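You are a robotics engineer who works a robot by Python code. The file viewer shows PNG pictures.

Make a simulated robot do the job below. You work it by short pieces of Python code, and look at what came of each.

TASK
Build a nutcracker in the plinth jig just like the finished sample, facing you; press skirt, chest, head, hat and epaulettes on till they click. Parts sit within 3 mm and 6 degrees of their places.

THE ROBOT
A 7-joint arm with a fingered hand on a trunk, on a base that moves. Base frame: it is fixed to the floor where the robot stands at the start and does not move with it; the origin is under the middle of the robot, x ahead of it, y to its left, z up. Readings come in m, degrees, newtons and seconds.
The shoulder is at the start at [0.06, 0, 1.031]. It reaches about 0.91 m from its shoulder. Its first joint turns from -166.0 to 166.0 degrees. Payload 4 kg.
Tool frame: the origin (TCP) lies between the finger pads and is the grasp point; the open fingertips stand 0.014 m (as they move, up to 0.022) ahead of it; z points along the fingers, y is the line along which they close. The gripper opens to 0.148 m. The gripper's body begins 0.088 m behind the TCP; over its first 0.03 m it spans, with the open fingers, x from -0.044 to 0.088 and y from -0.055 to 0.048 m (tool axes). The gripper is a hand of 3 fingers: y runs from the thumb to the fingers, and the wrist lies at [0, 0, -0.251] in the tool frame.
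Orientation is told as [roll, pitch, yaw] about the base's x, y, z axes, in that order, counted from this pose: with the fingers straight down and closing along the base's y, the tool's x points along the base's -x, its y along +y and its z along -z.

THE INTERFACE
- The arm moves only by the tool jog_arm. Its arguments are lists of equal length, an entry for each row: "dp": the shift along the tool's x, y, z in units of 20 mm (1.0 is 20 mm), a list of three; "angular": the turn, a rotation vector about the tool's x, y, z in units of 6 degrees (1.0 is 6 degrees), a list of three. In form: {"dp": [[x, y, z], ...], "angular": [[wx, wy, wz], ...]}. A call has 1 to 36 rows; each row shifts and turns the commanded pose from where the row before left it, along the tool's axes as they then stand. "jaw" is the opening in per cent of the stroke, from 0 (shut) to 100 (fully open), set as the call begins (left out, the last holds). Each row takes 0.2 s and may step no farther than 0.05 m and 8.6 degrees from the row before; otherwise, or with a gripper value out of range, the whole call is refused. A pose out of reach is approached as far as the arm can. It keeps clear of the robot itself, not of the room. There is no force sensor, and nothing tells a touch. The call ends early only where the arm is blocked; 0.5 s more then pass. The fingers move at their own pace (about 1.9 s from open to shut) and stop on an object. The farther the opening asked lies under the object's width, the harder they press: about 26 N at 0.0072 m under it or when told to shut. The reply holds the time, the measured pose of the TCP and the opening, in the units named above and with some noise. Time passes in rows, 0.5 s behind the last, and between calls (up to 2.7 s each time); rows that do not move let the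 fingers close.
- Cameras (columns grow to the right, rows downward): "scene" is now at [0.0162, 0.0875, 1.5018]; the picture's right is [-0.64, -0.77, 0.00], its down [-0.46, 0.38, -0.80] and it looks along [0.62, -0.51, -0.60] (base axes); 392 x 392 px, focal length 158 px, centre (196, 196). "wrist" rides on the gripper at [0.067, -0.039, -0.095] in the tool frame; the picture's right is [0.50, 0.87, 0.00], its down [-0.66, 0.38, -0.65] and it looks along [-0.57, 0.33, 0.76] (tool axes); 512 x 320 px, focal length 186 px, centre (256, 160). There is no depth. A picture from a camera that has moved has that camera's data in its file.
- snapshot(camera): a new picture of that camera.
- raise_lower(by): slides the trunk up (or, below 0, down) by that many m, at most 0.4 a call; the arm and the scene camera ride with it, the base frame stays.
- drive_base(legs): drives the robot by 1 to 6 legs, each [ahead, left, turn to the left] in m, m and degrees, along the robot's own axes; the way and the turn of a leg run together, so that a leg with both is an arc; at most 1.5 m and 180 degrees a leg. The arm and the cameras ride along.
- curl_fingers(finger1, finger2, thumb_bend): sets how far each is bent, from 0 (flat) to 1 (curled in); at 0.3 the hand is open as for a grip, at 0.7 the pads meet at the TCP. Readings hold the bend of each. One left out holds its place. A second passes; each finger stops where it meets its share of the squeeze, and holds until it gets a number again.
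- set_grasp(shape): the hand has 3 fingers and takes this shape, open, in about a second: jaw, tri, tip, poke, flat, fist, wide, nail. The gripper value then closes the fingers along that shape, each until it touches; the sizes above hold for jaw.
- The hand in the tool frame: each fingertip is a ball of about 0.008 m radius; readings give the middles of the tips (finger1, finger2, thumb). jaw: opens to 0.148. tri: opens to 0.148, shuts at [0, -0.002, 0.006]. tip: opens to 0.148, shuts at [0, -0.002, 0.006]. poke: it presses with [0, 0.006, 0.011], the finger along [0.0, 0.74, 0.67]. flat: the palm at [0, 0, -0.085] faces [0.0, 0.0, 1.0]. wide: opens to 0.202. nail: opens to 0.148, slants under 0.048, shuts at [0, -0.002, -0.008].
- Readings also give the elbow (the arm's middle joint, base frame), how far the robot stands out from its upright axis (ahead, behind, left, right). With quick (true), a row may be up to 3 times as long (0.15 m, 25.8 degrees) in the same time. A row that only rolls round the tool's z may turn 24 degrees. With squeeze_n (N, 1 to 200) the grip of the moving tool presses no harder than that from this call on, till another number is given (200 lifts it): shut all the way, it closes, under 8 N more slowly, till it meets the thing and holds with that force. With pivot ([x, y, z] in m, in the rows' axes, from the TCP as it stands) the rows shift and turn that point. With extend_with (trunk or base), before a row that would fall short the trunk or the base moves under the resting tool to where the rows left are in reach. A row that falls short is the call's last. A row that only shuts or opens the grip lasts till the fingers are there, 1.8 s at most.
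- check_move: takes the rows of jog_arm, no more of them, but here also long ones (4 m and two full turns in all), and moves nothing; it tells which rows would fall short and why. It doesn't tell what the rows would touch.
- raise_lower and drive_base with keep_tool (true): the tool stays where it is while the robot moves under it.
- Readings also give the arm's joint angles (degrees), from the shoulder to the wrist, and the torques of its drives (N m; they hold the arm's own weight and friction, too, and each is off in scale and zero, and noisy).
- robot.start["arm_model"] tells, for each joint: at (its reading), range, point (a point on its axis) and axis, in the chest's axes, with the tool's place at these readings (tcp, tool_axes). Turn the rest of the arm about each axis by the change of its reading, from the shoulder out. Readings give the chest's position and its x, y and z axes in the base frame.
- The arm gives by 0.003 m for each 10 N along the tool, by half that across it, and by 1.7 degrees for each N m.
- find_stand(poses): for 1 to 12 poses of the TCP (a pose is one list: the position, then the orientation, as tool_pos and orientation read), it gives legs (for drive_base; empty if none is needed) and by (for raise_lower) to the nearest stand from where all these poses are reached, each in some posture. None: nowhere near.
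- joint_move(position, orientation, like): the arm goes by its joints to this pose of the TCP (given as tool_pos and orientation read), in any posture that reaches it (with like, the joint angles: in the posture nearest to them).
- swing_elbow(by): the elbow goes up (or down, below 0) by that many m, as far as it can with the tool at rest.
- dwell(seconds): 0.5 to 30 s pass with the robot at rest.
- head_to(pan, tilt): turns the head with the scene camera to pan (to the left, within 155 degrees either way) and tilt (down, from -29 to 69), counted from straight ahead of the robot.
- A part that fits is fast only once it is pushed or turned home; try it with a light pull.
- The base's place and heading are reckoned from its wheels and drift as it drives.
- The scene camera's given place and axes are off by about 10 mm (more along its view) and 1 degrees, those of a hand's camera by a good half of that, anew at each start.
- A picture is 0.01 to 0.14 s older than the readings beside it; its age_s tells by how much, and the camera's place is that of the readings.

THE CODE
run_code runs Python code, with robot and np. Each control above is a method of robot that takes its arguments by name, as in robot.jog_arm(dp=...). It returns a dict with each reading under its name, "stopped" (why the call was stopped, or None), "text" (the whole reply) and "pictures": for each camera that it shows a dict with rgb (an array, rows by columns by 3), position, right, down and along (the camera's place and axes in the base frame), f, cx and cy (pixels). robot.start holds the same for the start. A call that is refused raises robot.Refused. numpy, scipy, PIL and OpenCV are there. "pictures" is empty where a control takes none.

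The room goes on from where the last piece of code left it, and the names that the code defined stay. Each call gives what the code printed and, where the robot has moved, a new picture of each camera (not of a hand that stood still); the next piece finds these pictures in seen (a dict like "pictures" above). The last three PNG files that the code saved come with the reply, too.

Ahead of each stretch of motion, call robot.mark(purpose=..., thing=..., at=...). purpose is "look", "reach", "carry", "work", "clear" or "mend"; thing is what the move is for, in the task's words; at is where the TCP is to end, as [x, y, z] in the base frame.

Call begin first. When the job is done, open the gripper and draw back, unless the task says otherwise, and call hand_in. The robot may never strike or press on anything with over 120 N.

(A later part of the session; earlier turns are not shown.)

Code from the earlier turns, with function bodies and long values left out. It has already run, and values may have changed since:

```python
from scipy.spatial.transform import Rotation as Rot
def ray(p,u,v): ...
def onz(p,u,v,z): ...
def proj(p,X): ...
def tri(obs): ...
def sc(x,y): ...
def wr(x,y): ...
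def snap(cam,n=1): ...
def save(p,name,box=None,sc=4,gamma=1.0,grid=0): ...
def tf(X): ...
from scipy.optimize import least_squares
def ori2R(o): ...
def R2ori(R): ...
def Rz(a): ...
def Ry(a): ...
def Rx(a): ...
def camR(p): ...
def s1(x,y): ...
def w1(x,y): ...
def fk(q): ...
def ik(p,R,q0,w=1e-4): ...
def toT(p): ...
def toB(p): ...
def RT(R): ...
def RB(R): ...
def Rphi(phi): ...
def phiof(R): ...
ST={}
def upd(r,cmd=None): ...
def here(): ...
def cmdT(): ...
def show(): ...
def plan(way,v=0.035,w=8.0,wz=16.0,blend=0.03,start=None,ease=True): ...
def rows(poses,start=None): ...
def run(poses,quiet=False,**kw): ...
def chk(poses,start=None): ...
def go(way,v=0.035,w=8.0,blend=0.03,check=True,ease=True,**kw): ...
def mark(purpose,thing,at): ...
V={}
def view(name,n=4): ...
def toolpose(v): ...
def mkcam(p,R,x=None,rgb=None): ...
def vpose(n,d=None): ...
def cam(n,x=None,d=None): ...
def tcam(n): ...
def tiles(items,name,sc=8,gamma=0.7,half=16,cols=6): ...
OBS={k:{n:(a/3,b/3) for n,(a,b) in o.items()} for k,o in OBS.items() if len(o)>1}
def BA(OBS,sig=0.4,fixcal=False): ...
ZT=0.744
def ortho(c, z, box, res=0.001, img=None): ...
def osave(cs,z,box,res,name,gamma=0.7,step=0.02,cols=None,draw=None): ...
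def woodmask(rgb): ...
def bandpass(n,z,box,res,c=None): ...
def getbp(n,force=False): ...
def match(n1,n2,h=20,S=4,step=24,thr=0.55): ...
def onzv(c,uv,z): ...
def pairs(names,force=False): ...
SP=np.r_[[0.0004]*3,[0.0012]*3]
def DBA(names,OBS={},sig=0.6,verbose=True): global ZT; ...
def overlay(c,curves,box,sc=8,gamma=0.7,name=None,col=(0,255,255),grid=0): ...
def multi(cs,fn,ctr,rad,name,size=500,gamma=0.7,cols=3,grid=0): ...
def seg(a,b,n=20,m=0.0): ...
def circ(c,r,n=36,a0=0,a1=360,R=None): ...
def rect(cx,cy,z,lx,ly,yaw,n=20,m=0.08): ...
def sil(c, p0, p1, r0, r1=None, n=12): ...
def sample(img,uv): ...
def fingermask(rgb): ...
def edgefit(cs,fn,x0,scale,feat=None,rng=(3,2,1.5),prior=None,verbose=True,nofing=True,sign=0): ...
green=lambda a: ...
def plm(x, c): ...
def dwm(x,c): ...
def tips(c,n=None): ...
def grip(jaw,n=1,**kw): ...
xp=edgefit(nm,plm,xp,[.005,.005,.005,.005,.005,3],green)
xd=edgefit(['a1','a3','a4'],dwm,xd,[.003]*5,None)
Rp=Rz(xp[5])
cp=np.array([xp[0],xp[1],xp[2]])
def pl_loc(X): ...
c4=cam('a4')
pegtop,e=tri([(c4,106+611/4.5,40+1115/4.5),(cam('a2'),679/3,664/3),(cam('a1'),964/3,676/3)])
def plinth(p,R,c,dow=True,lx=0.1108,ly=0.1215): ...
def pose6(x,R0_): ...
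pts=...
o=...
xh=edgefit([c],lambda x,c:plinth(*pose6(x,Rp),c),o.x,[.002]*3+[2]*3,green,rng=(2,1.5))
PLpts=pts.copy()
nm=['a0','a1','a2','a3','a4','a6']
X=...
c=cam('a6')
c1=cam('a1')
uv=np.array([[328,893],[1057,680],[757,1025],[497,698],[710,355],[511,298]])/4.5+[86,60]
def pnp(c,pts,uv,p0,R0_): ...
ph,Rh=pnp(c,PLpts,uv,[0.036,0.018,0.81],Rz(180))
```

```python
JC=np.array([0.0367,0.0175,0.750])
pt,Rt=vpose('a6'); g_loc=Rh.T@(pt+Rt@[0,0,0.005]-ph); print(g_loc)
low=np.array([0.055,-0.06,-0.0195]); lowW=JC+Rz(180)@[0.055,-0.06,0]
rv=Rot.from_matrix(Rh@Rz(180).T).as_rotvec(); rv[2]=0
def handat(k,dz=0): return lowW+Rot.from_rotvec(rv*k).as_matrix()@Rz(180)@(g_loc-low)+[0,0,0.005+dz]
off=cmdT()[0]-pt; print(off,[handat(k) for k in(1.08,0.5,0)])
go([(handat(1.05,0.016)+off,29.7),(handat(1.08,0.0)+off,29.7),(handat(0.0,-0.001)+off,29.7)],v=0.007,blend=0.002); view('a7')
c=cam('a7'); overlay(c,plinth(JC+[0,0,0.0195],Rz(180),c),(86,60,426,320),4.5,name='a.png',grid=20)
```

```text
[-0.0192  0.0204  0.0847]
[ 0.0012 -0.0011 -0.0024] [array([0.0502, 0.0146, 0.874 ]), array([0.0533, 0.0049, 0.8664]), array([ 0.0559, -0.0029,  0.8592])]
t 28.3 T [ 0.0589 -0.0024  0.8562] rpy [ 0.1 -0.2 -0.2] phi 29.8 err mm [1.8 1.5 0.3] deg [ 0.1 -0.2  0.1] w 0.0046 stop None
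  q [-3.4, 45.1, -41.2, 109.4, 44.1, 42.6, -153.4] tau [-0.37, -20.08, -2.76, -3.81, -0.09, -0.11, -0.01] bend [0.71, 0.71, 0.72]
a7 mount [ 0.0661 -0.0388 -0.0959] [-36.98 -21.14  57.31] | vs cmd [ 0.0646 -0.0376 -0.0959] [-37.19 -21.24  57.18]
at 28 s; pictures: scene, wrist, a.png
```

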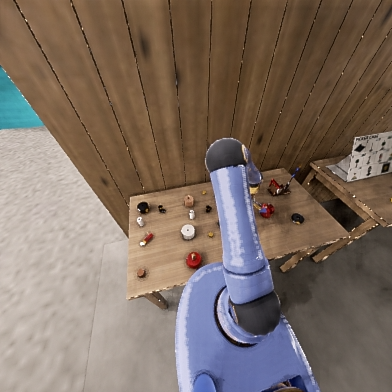

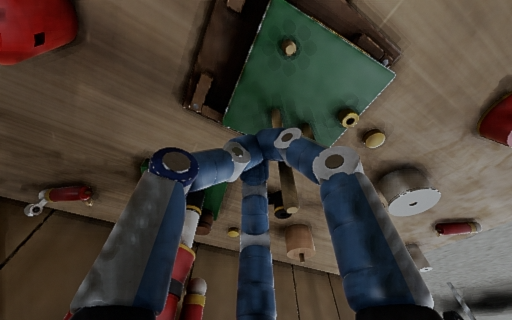

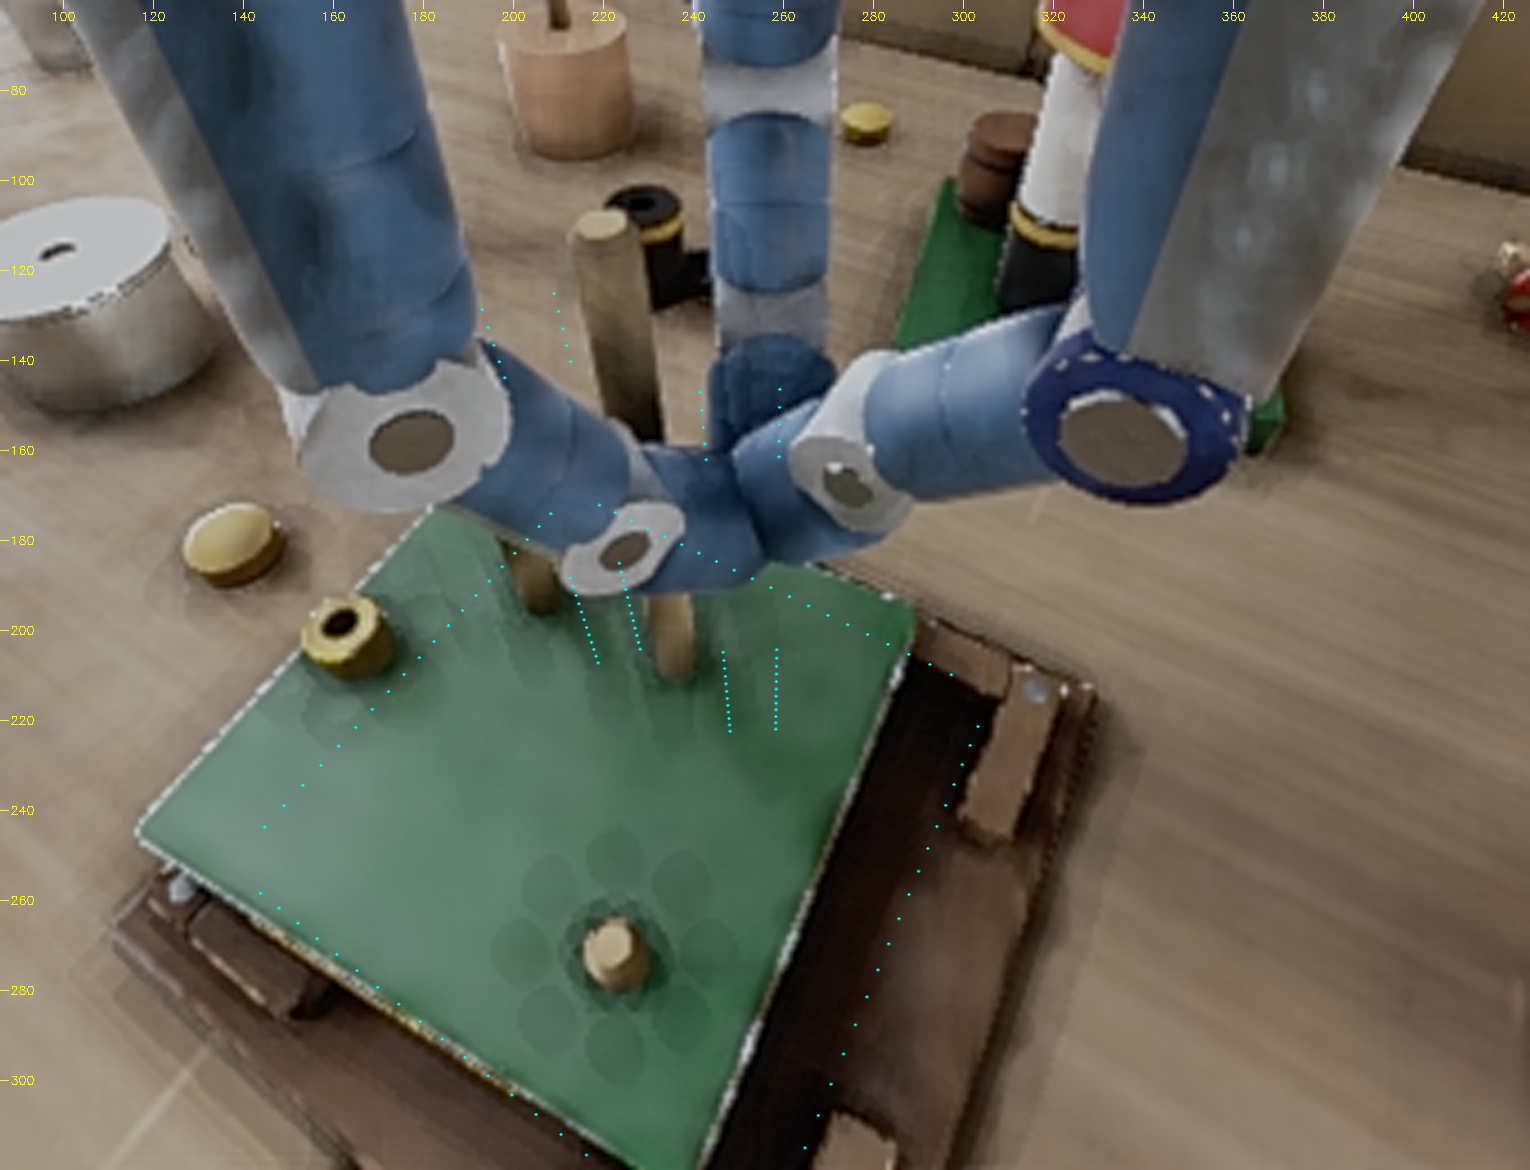

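```python
def solo(n,refs,it=2,verbose=True,sp=None):
    # refine one view's pose against the table grain of reference views
    sp=SP if sp is None else sp
    p0,R0_=toolpose(V[n])
    for k in range(it):
        getbp(n,True); M=[]
        for b in refs:
            if b==n: continue
            m=match(b,n)
            if len(m)>=3:
                u1,u2,W=[np.array(q) for q in zip(*m)]; M.append((onzv(cam(b),u1,ZT),u2,W,b))
        if not M: print('no match'); return
        tot=sum(len(m[0]) for m in M)
        def f(d):
            c=mkcam(p0+d[:3],Rot.from_rotvec(d[3:]).as_matrix()@R0_)
            r=np.concatenate([np.einsum('nij,nj->ni',W,(P-onzv(c,u2,ZT))[:,:2]).ravel() for P,u2,W,b in M])
            return np.r_[r/np.sqrt(1+np.abs(r)/2)*min(1,np.sqrt(60/tot)),d/sp]
        o=least_squares(f,V[n].get('d',np.zeros(6)),x_scale=0.001); V[n]['d']=o.x
    getbp(n,True)
    if verbose: print(n,'matches',[(m[3],len(m[0])) for m in M],'d',np.round(o.x[:3]*1e3,2),np.round(np.degrees(o.x[3:]),2),'rms',round(float(np.sqrt((o.fun**2).mean())),2),'pose',vpose(n)[0])
solo('a7',['a1','a2','a6'])
c=cam('a7'); print(ST['r']['fingertips'])
uv=np.array([[133,832],[917,604],[614,945],[339,622],[603,226],[676,665],[538,598]])/4.5+[86,60]
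pp=np.vstack([PLpts[:5],[[-0.0204,0.017,0],[-0.0204,-0.019,0]]])
ph,Rh=pnp(c,pp,uv,[0.036,0.035,0.78],Rz(180))
print('bottom corners',np.array([[a*.055,b*.06,-.0195] for a in(1,-1) for b in(1,-1)])@Rh.T+ph)
pt,Rt=vpose('a7')
print('dowels at tip height, tool frame',[Rt.T@(ph+Rh@[-0.0204,y,0.072]-pt) for y in(0.017,-0.019)])
print('FR screw',tri([(c,86+1037/4.5,60+691/4.5),(cam('a2'),120,937/3)]))
overlay(c,plinth(ph,Rh,c,lx=.111,ly=.121)+tips(c,'a7'),(86,60,426,320),4.5,name='a.png',grid=20)
osave([c],0.762,(-0.06,0.14,-0.085,0.115),0.00025,'b.png',step=0.02)
```

```text
a7 matches [('a1', 43), ('a2', 16), ('a6', 74)] d [-1.47 -0.55  1.54] [-0.02 -0.02 -0.01] rms 0.44 pose [ 0.0579 -0.0029  0.8581]
[[0.0062, 0.0029, 0.0045], [-0.0058, 0.0018, 0.0042], [-0.0001, -0.0009, 0.0012]]
pnp [ 0.0359  0.0348  0.7832  0.8855 -0.8441  4.5355] [ 0.2 -0.  -0.2  0.7 -0.  -0.  -0.9  0.2 -0.  -0.   0.2 -1.1  0.7  0.3]
bottom corners [[-0.0139 -0.029   0.762 ]
 [-0.0234  0.0906  0.7638]
 [ 0.0958 -0.0203  0.7637]
 [ 0.0863  0.0993  0.7655]]
dowels at tip height, tool frame [array([0.0013, 0.0213, 0.0029]), array([0.0043, 0.0571, 0.0024])]
FR screw (array([ 0.1   , -0.0531,  0.7651]), [array([ 0., -0.]), array([0., 0.])])
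at 28 s; pictures: a.png, b.png
```

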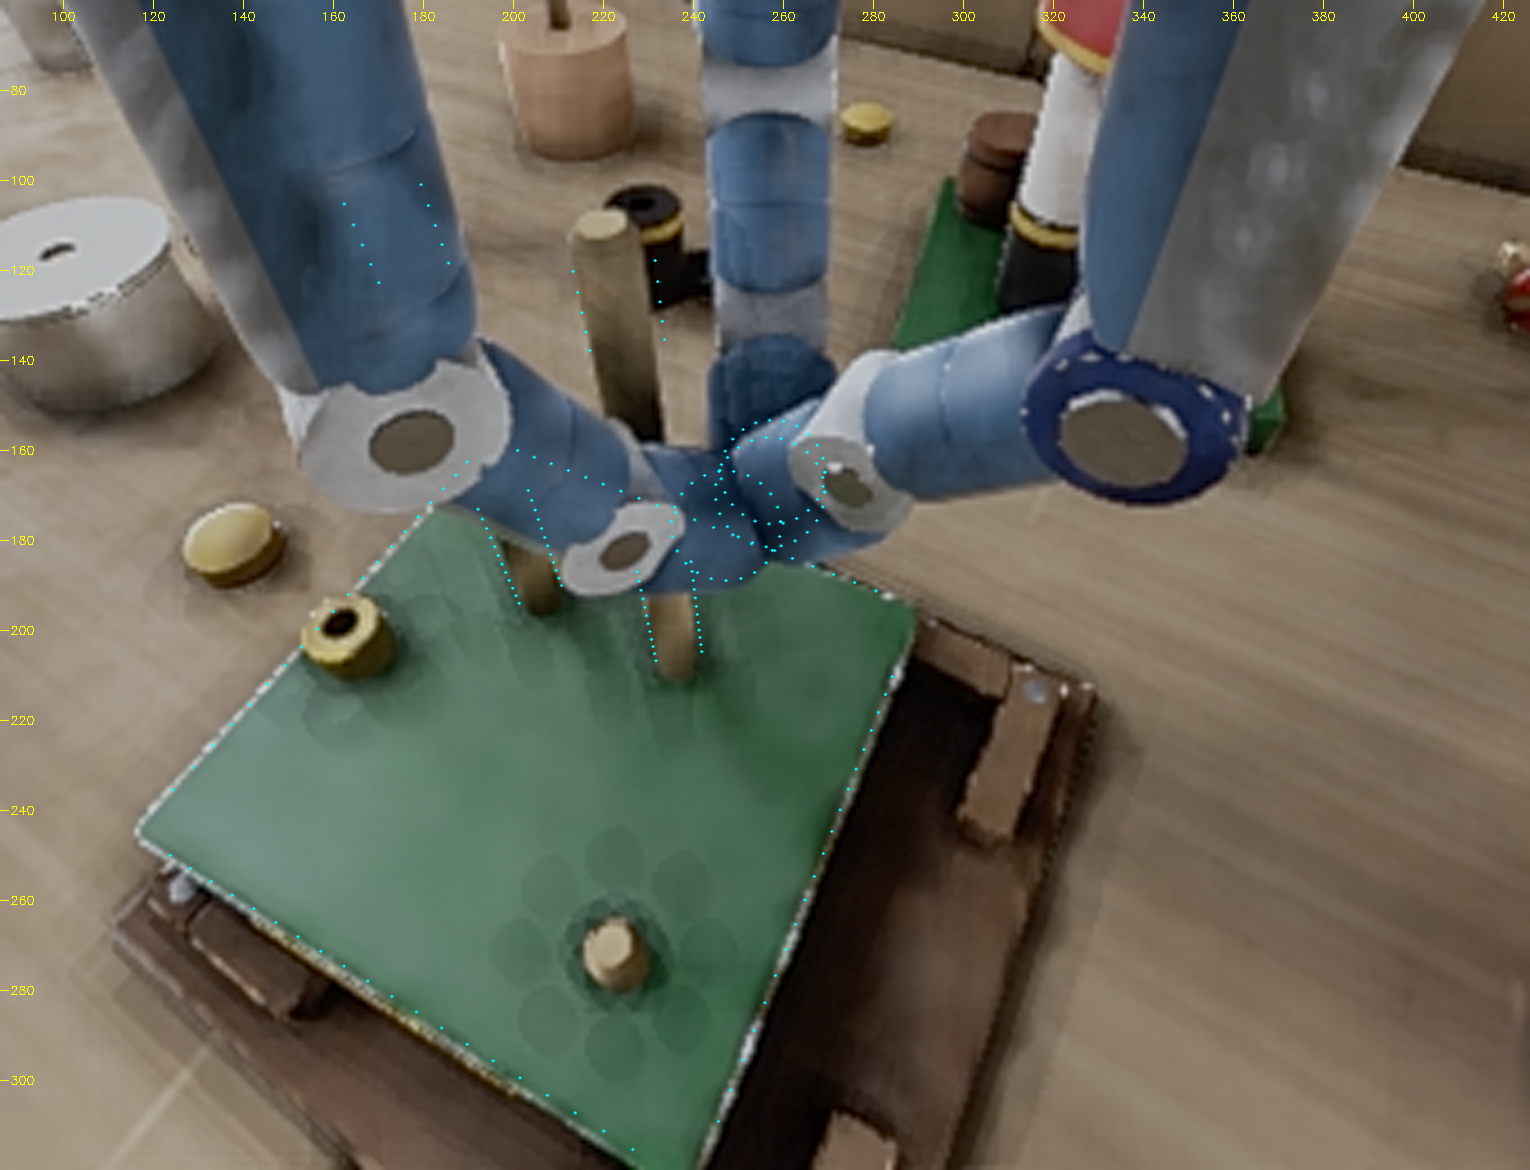

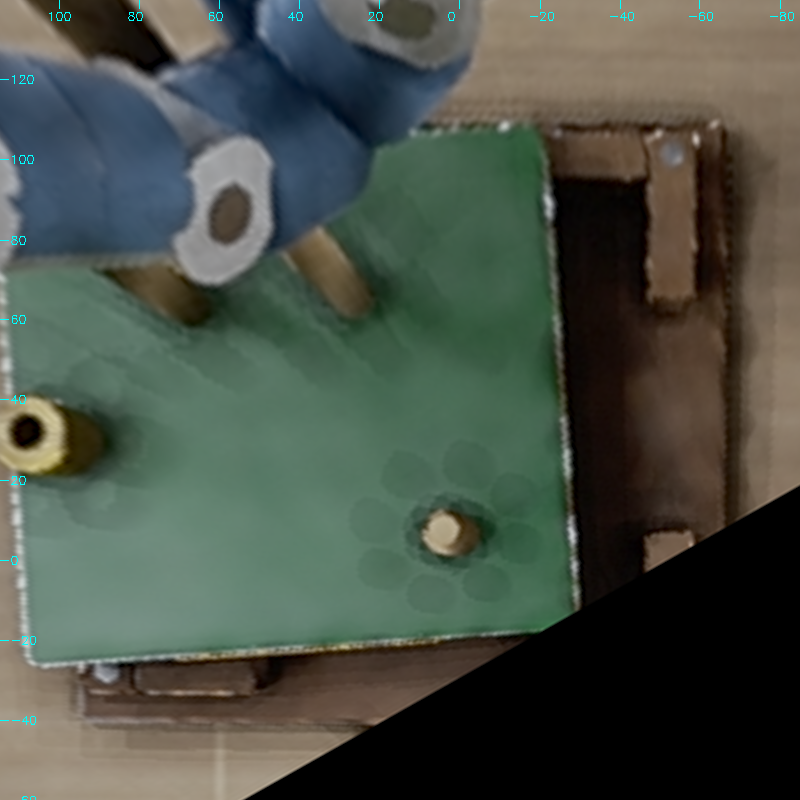

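```python
dw=ph+Rh@[-0.0204,0.017,0.04]; print(dw)
mark('mend','plinth',[0.0565,-0.0007,0.815])
c0=cmdT()[0]
ps=[(c0,Rphi(29.7))]*2+plan([([dw[0],dw[1],0.85],34),([dw[0],dw[1],0.825],34.5)],v=0.012,blend=0.006)
run(ps,jaw=26); view('a8'); solo('a8',['a1','a6','a7'])
c=cam('a8'); overlay(c,plinth(ph,Rh,c,lx=.111,ly=.121)+tips(c,'a8'),(86,60,426,320),4.5,name='a.png',grid=20)
```

```text
[0.057  0.0189 0.8233]
t 31.0 T [0.0581 0.0204 0.8257] rpy [ 0.2 -0.1  4.7] phi 34.7 err mm [1.1 1.5 0.7] deg [ 0.21 -0.08  0.2 ] w 0.0384 stop None
  q [-3.8, 47.3, -37.1, 111.8, 47.3, 37.3, -158.6] tau [-0.02, -19.86, -2.37, -3.7, -0.04, -0.06, -0.04] bend [0.6, 0.6, 0.6]
a8 mount [ 0.0669 -0.0384 -0.0962] [-36.93 -21.4   57.27] | vs cmd [ 0.0657 -0.0375 -0.0966] [-37.19 -21.32  57.1 ]
a8 matches [('a1', 41), ('a6', 38), ('a7', 44)] d [-1.54 -0.35  0.22] [-0.1  -0.01  0.03] rms 0.38 pose [0.0567 0.0202 0.8265]
at 31 s; pictures: scene, wrist, a.png
```

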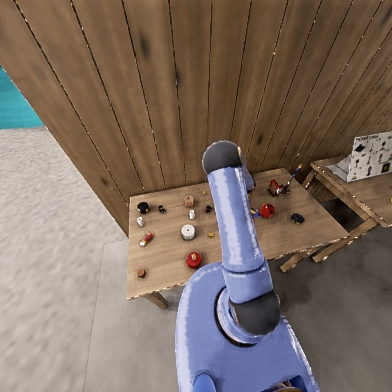

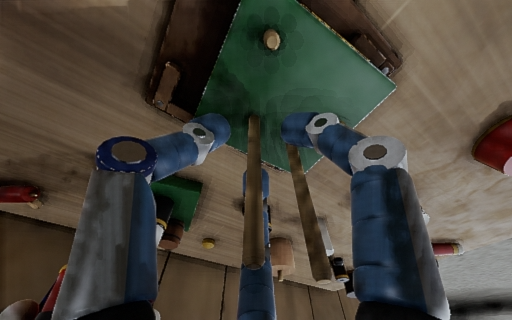

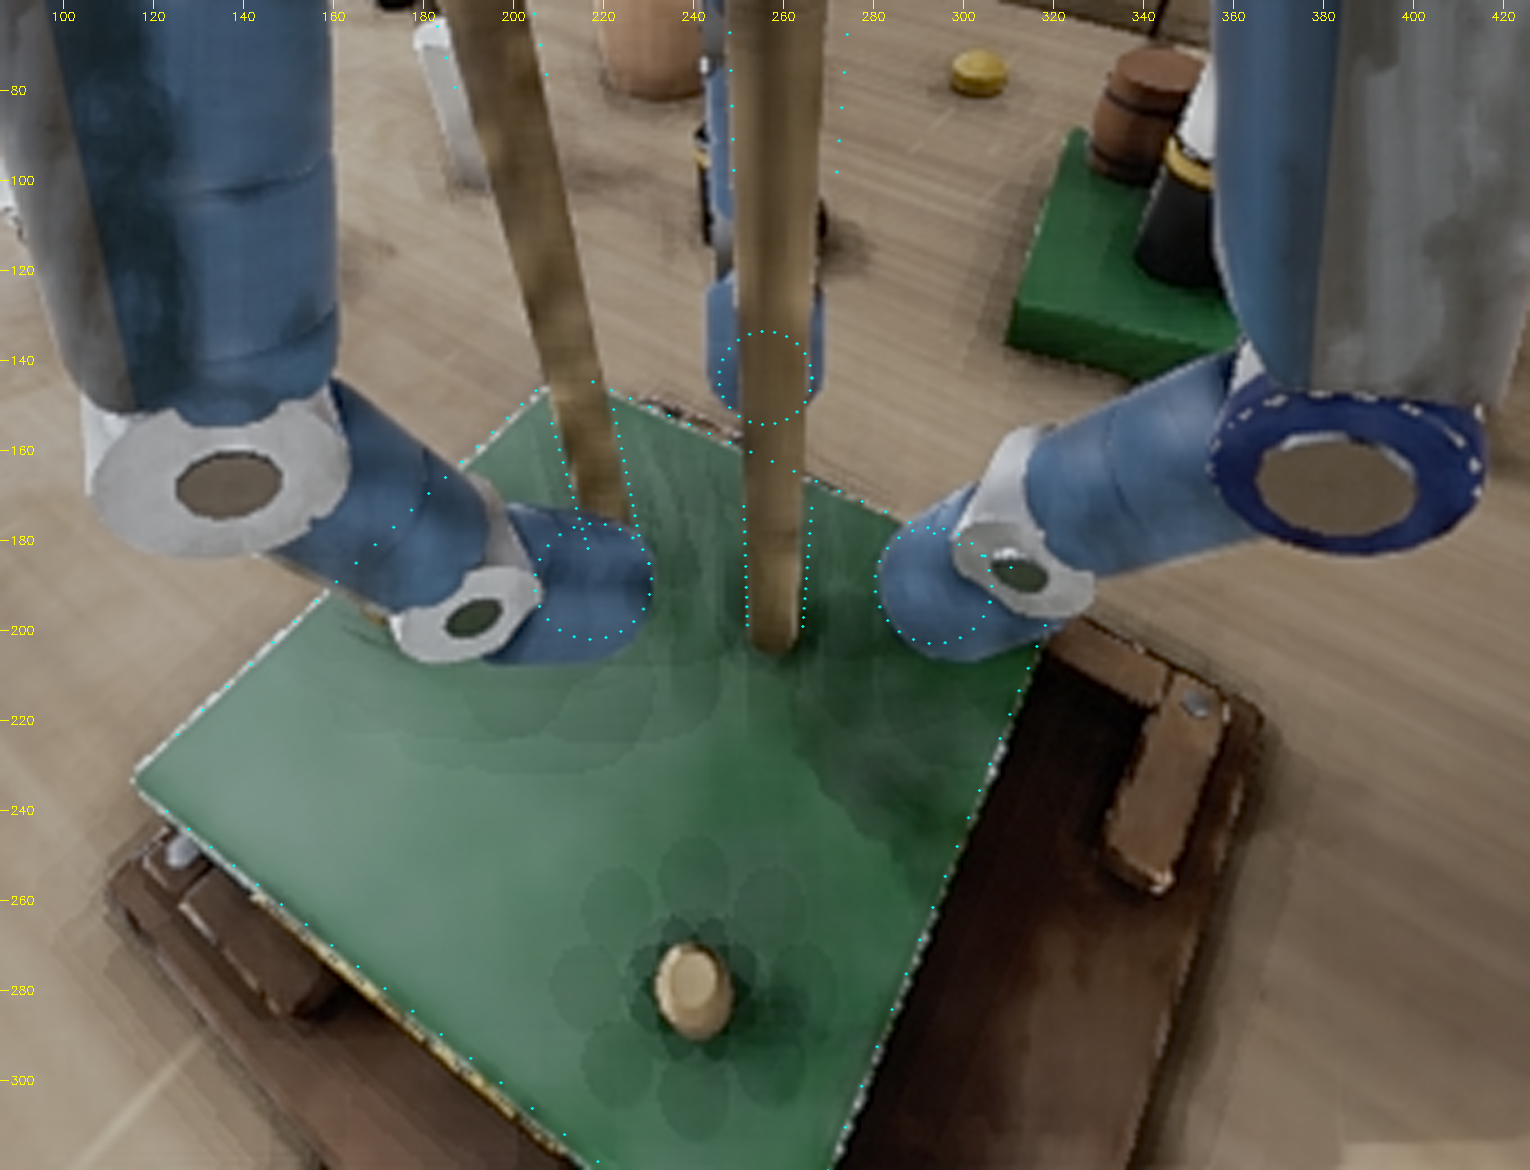

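```python
nm=['a0','a1','a2','a3','a4','a6','a7','a8']
for it in range(2):
    for n in nm: getbp(n,True)
    pairs(nm,True); X=DBA(nm,OBS,verbose=it==1)
grip(0,squeeze_n=15)
go([([0.0563,0.008,0.8255],30.5),([0.0560,0.003,0.8255],29.6)],v=0.005,w=1.5,blend=0.002); view('a9'); solo('a9',['a1','a6','a7','a8'])
c=cam('a9'); overlay(c,[],(86,60,426,320),4.5,name='a.png',grid=20)
osave([c],0.7635,(-0.06,0.14,-0.085,0.115),0.00025,'b.png',step=0.02); print(ST['r']['fingertips'])
```

```text
cal mm [-0.3967  0.7942  0.2213] deg [-0.3155 -0.1213  0.4087] zt 0.7423 sd [0.2382 0.2516 3.9873] [0.0432 0.0724 0.0904]
a0 a1 14 rms [0.24 0.45] med mm [-0.05 -0.01] | a0 a2 7 rms [0.12 0.45] med mm [ 0.04 -0.03] | a0 a3 15 rms [0.3  0.54] med mm [ 0.04 -0.02] | a1 a2 97 rms [0.21 0.62] med mm [-0.01 -0.03] | a1 a3 38 rms [0.35 0.64] med mm [ 0.01 -0.  ] | a2 a3 35 rms [0.43 0.53] med mm [0.05 0.03] | a0 a4 13 rms [0.26 0.5 ] med mm [-0.11 -0.08] | a1 a4 27 rms [0.55 0.62] med mm [-0.03 -0.15] | a2 a4 28 rms [0.36 0.57] med mm [ 0.   -0.55] | a3 a4 31 rms [0.34 0.49] med mm [0.   0.05] | a1 a6 46 rms [1.05 0.66] med mm [ 0.02 -0.06] | a2 a6 13 rms [0.15 0.31] med mm [ 0.01 -0.03] | a1 a7 48 rms [0.14 0.81] med mm [0.01 0.01] | a1 a8 40 rms [0.17 0.73] med mm [-0.03 -0.05] | a2 a7 17 rms [0.   0.46] med mm [-0.03  0.05] | a2 a8 11 rms [0.   0.55] med mm [-0.   -0.02] | a6 a7 78 rms [0.48 0.81] med mm [0.   0.08] | a6 a8 39 rms [0.33 0.37] med mm [0.01 0.01] | a7 a8 44 rms [0.73 0.74] med mm [ 0.   -0.07] | 
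cal mm [-0.4083  0.7747  0.2389] deg [-0.3161 -0.1205  0.4145] zt 0.7423 sd [0.2393 0.2491 3.9873] [0.0437 0.0716 0.0897]
a0 [0.19 0.22 0.22] [ 0.06 -0.06  0.01]
a1 [-0.01 -0.25  0.09] [ 0.03  0.08 -0.05]
a2 [ 0.04 -0.21  0.01] [ 0.   -0.02 -0.03]
a3 [ 0.18  0.17 -0.21] [-0.05 -0.01  0.01]
a4 [-0.04  0.02 -0.58] [-0.01 -0.01 -0.02]
a6 [ 0.8   0.49 -0.28] [-0.04 -0.04  0.05]
a7 [-0.54 -0.41  1.1 ] [ 0.   -0.01 -0.01]
a8 [-0.63 -0.02 -0.36] [-0.09 -0.01  0.02]
t 32.7 T [0.0579 0.0206 0.8257] rpy [ 0.2 -0.1  4.7] phi 34.7 err mm [0.8 1.8 0.7] deg [ 0.21 -0.08  0.2 ] w 0.005 stop None
  q [-3.8, 47.3, -37.1, 111.8, 47.3, 37.3, -158.6] tau [0.01, -19.98, -2.5, -3.92, 0.01, -0.27, -0.04] bend [0.69, 0.68, 0.68]
  tips [[0.0078, 0.0054, 0.0059], [-0.0105, 0.0047, 0.0059], [0.0, -0.0116, 0.0058]]
t 34.5 T [0.0552 0.0052 0.8244] rpy [ 0.2  0.  -0.4] phi 29.6 err mm [-0.8  2.2 -1.1] deg [ 0.2 -0.  -0. ] w 0.0039 stop None
  q [-2.1, 48.3, -37.9, 110.4, 47.9, 38.5, -155.5] tau [-0.32, -21.27, -2.7, -3.56, -0.1, 0.0, -0.04] bend [0.7, 0.69, 0.69]
a9 mount [ 0.0655 -0.0381 -0.0954] [-36.96 -21.42  57.36] | vs cmd [ 0.0664 -0.0363 -0.0942] [-37.14 -21.32  57.41]
a9 matches [('a1', 33), ('a6', 48), ('a7', 52), ('a8', 43)] d [ 0.34 -0.44  0.92] [-0.   -0.05  0.01] rms 0.29 pose [0.0563 0.005  0.8255]
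[[0.0069, 0.0046, 0.0046], [-0.008, 0.0049, 0.0057], [-0.0006, -0.0102, 0.0063]]
at 34 s; pictures: scene, wrist, a.png, b.png
```

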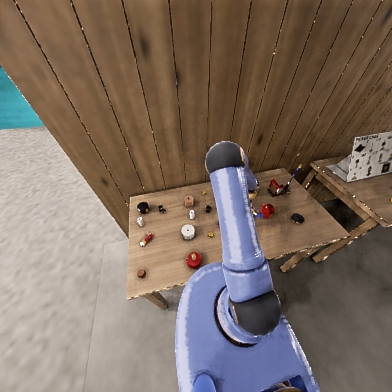

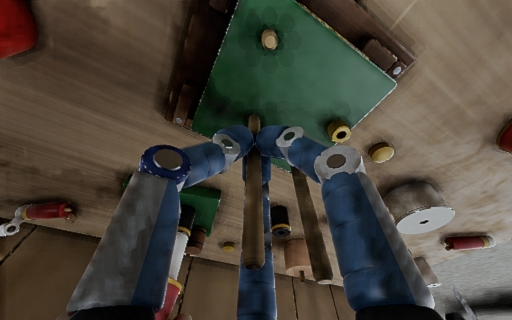

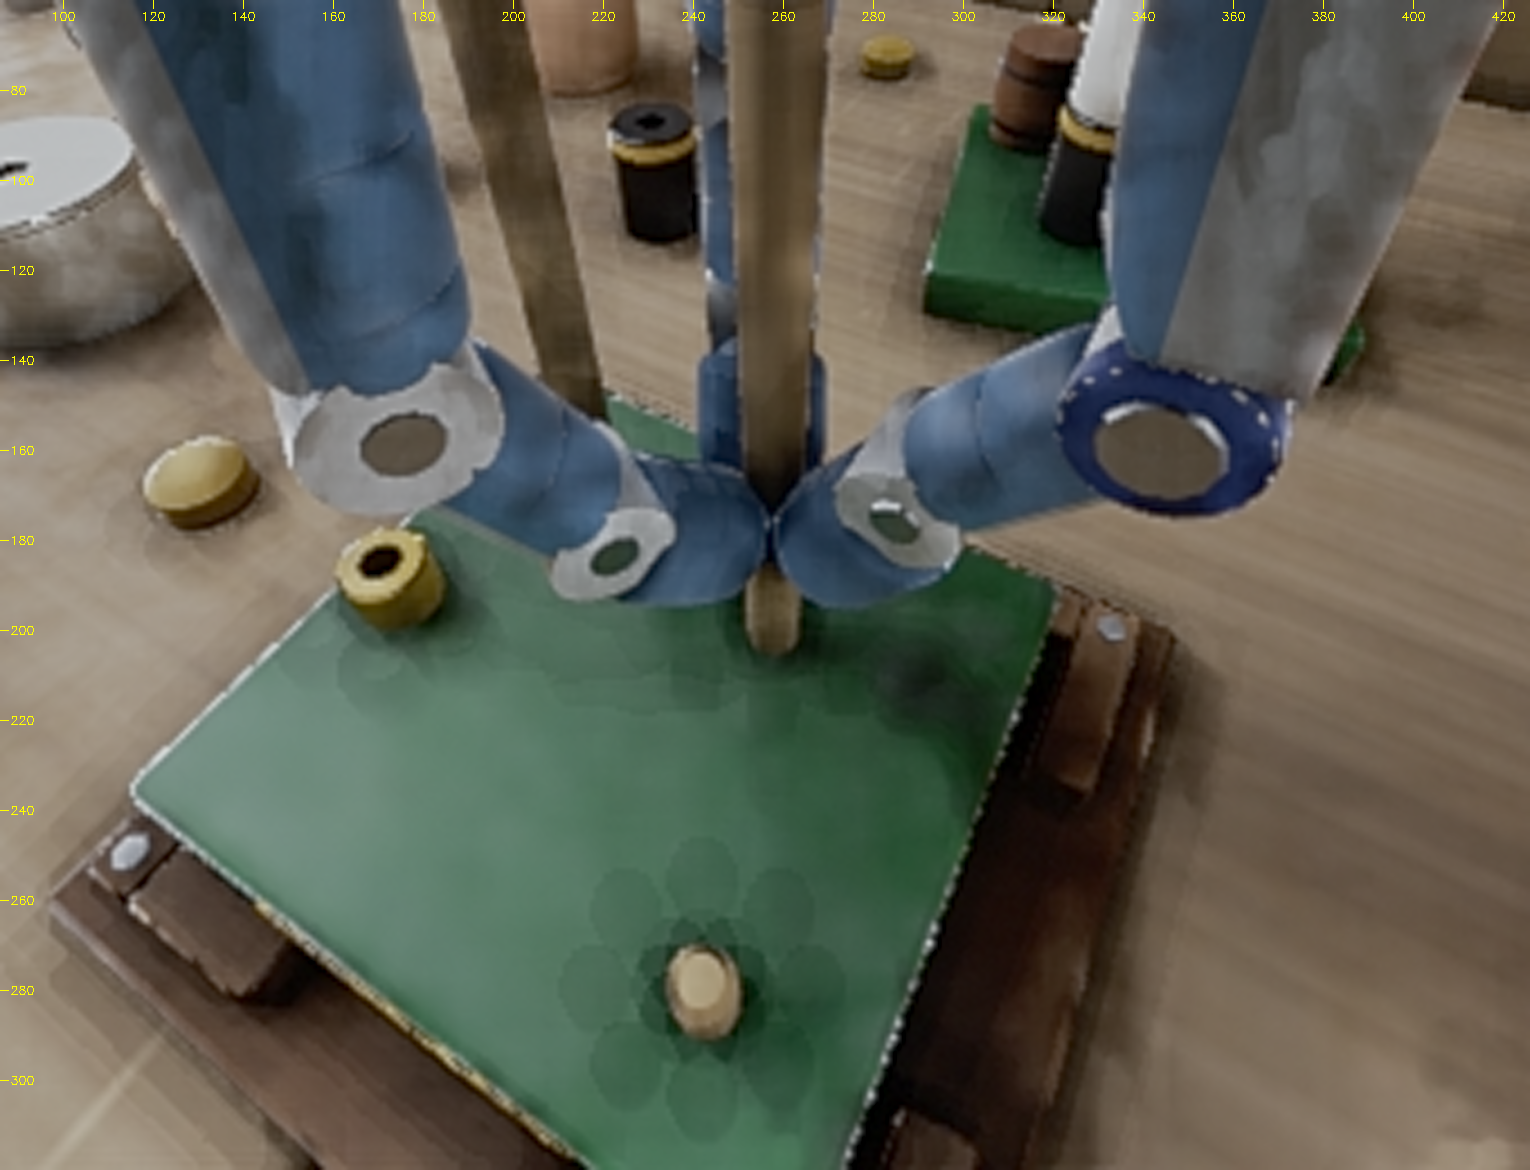

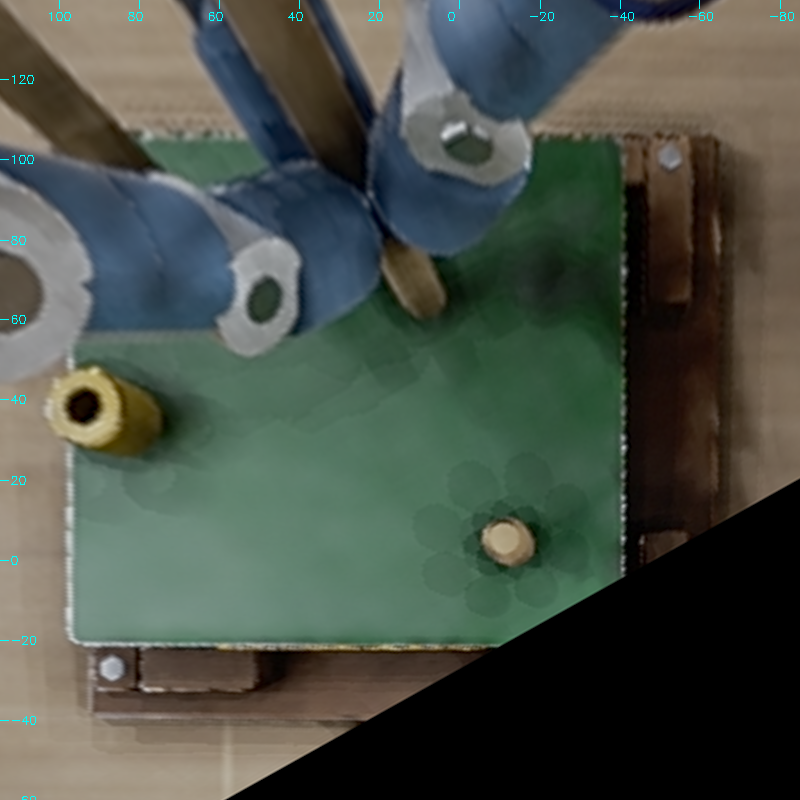

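```python
go([([0.0560,-0.0008,0.8255],29.6),([0.0560,-0.0008,0.8125],29.6)],v=0.003,blend=0.0005); view('a10'); solo('a10',['a1','a6','a7','a8'])
c=cam('a10'); overlay(c,[],(86,60,426,320),4.5,name='a.png',grid=20)
osave([c],0.7625,(-0.06,0.14,-0.085,0.115),0.00025,'b.png',step=0.02); print(ST['r']['fingertips'])
```

```text
t 36.2 T [ 0.0557 -0.0016  0.8192] rpy [ 0.1 -0.1 -0.4] phi 29.6 err mm [-0.3 -0.8  6.7] deg [ 0.1 -0.1  0. ] w 0.0055 stop None
  q [-1.5, 49.8, -38.0, 109.5, 49.4, 38.5, -157.0] tau [0.18, -14.04, -1.23, -2.96, 0.19, -0.83, 0.02] bend [0.69, 0.71, 0.68]
a10 mount [ 0.0665 -0.0371 -0.0956] [-37.03 -21.34  57.3 ] | vs cmd [ 0.067  -0.038  -0.1021] [-37.17 -21.38  57.3 ]
a10 matches [('a1', 36), ('a6', 47), ('a7', 48), ('a8', 39)] d [ 0.54  0.11 -0.16] [-0.03 -0.04 -0.01] rms 0.21 pose [ 0.0565 -0.0006  0.8193]
[[0.0083, 0.0059, 0.0051], [-0.0053, 0.0049, 0.004], [-0.0006, -0.0102, 0.0063]]
at 36 s; pictures: scene, wrist, a.png, b.png
```

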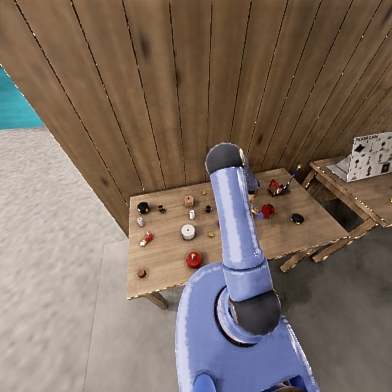

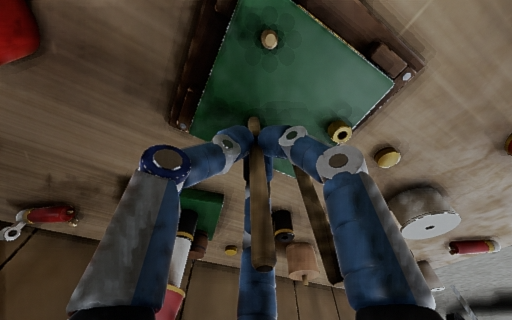

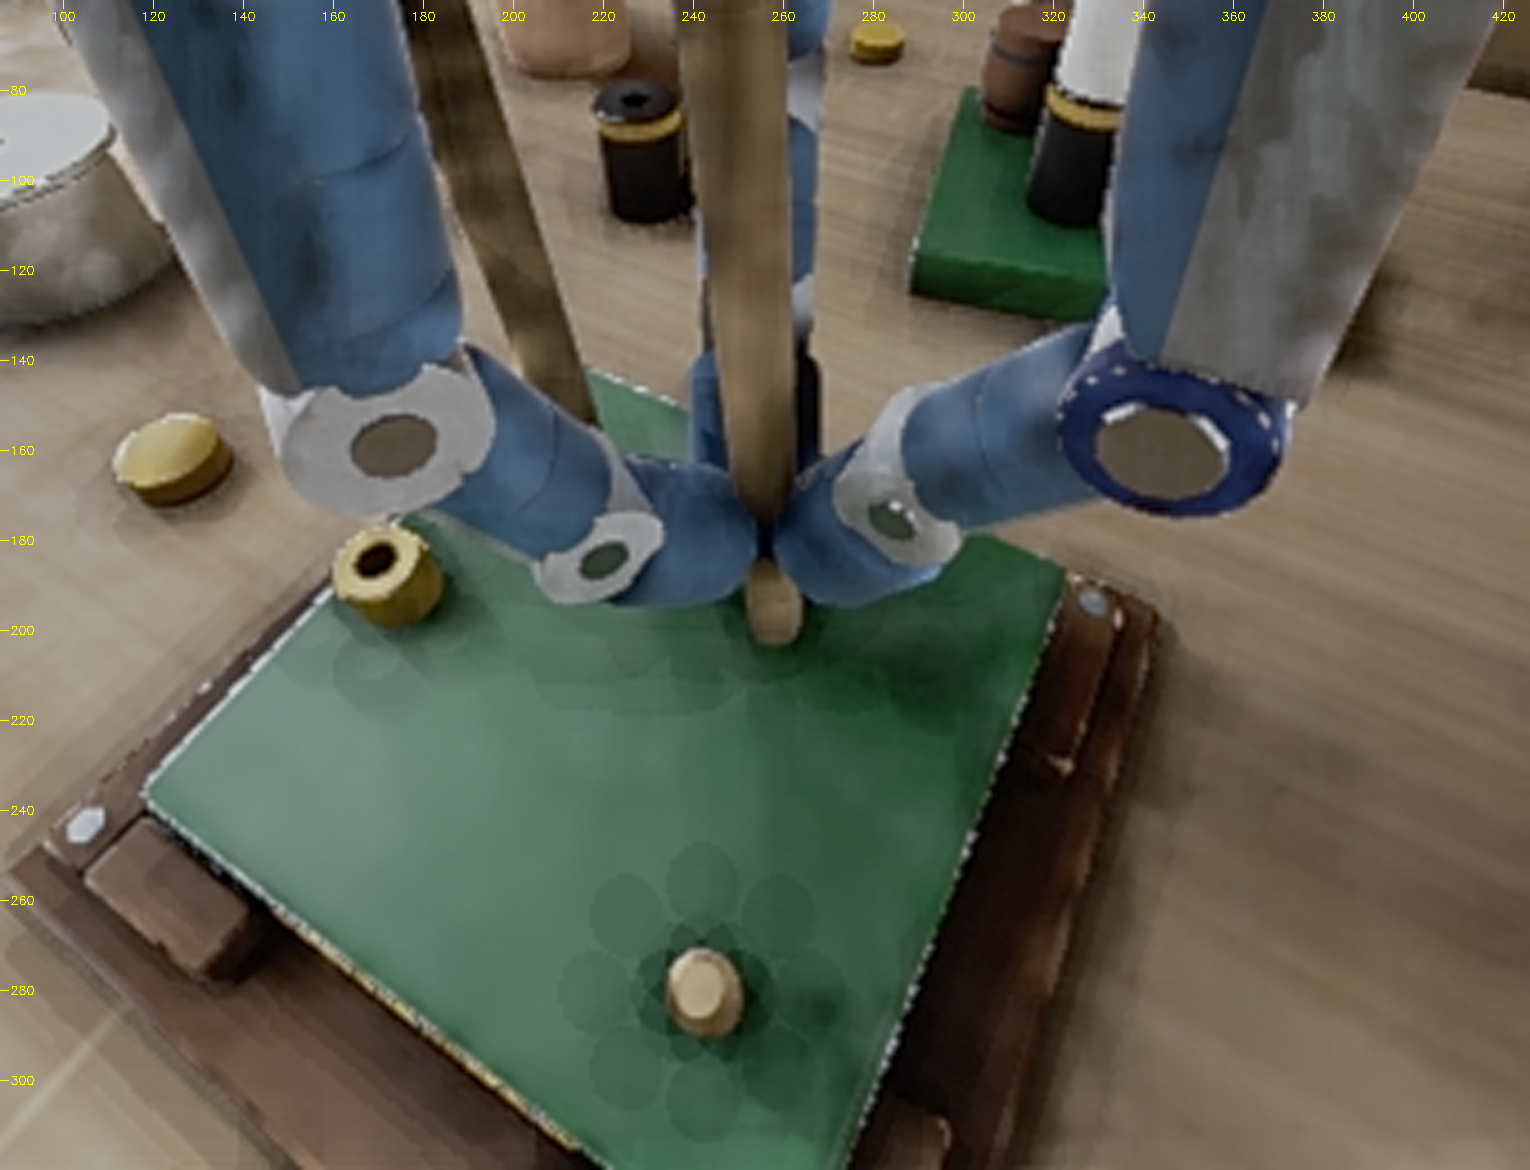

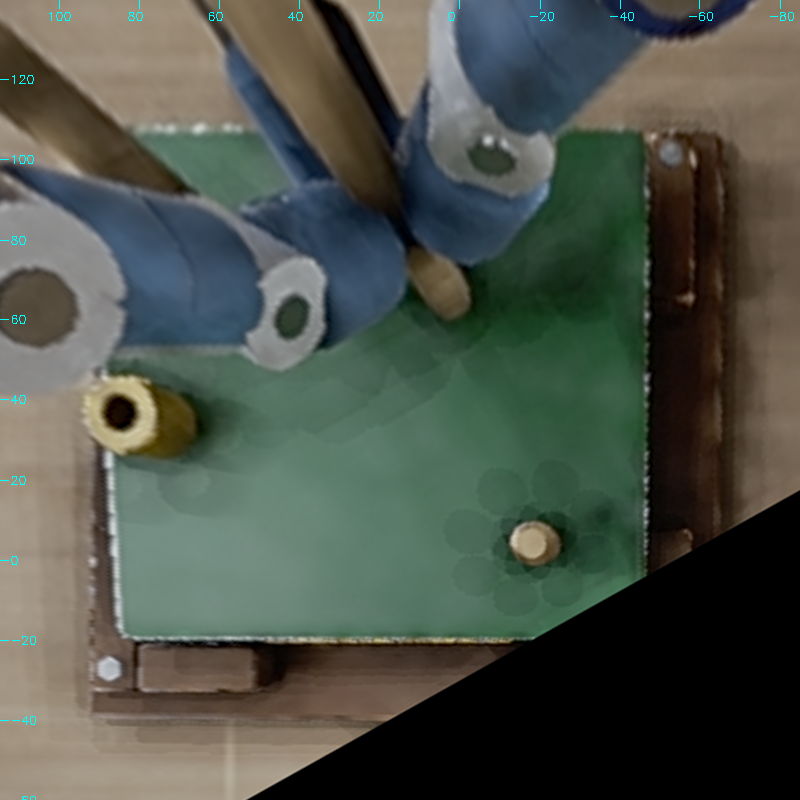

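```python
def PLfit(n,p0,R0_,clicks=None,rng=(2.5,1.5,1.2)):
    c=cam(n)
    def fn(x,c):
        p,R=pose6(x,R0_); out=rect(0,0,0,x[6],x[7],0,30,0.04); out=[q@R.T+p for q in out]
        for y in(0.018,-0.018): out+=sil(c,p+R@[-0.02,y,0.055],p+R@[-0.02,y,0.105],0.004)
        return out
    x=edgefit([c],fn,np.r_[p0,0,0,0,0.1115,0.122],[.002]*3+[2]*3+[.0005]*2,None,rng=rng)
    return x,fn(x,c)
c=cam('a10')
uv=np.array([[143,794],[1066,571],[701,988],[374,560],[774,621]])/4.5+[86,60]
wt=seen['wrist']; 
uv=np.vstack([uv,[[512-263.5,320-264.5]]])
pp=np.array([[0.056,-0.061,0],[-0.056,0.061,0],[0.035,0.038,0.016],[0.008,-0.048,0.013],[-0.02,0.018,0],[-0.02,0.018,0.113]])
ph,Rh=pnp(c,pp,uv,[0.036,0.017,0.777],Rz(180))
x,cur=PLfit('a10',ph,Rh); ph,Rh=pose6(x,Rh); print(Rot.from_matrix(Rh@Rz(180)).as_euler('xyz',degrees=True))
print('bottom corners',np.array([[a*.056,b*.061,-.02] for a in(1,-1) for b in(1,-1)])@Rh.T+ph)
overlay(c,cur,(86,30,426,320),4.2,name='a.png',grid=20)
osave([cam('a8'),cam('a7')],0.7615,(0.05,0.12,-0.075,0.0),0.0001,'b.png',step=0.01)
osave([cam('a10'),cam('a6')],0.7615,(-0.045,0.025,0.03,0.105),0.0001,'c.png',step=0.01)
```

```text
pnp [ 0.0378  0.0165  0.7753  0.3014 -4.5831  0.1999] [-0.  -0.7 -0.5 -0.7  0.2  0.3  0.2  0.3  0.   0.8 -0.  -0.1]
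fit [ 0.0367  0.0152  0.778  -0.5434  0.4424 -0.2507  0.1109  0.1227] sd [0.0001 0.0001 0.0004 0.1246 0.1159 0.0906 0.0003 0.0003] rms 0.47
[-0.2502 -4.1404 -0.021 ]
bottom corners [[-0.0177 -0.0458  0.7542]
 [-0.0177  0.0762  0.7537]
 [ 0.094  -0.0459  0.7623]
 [ 0.094   0.0761  0.7618]]
at 36 s; pictures: a.png, b.png, c.png
```

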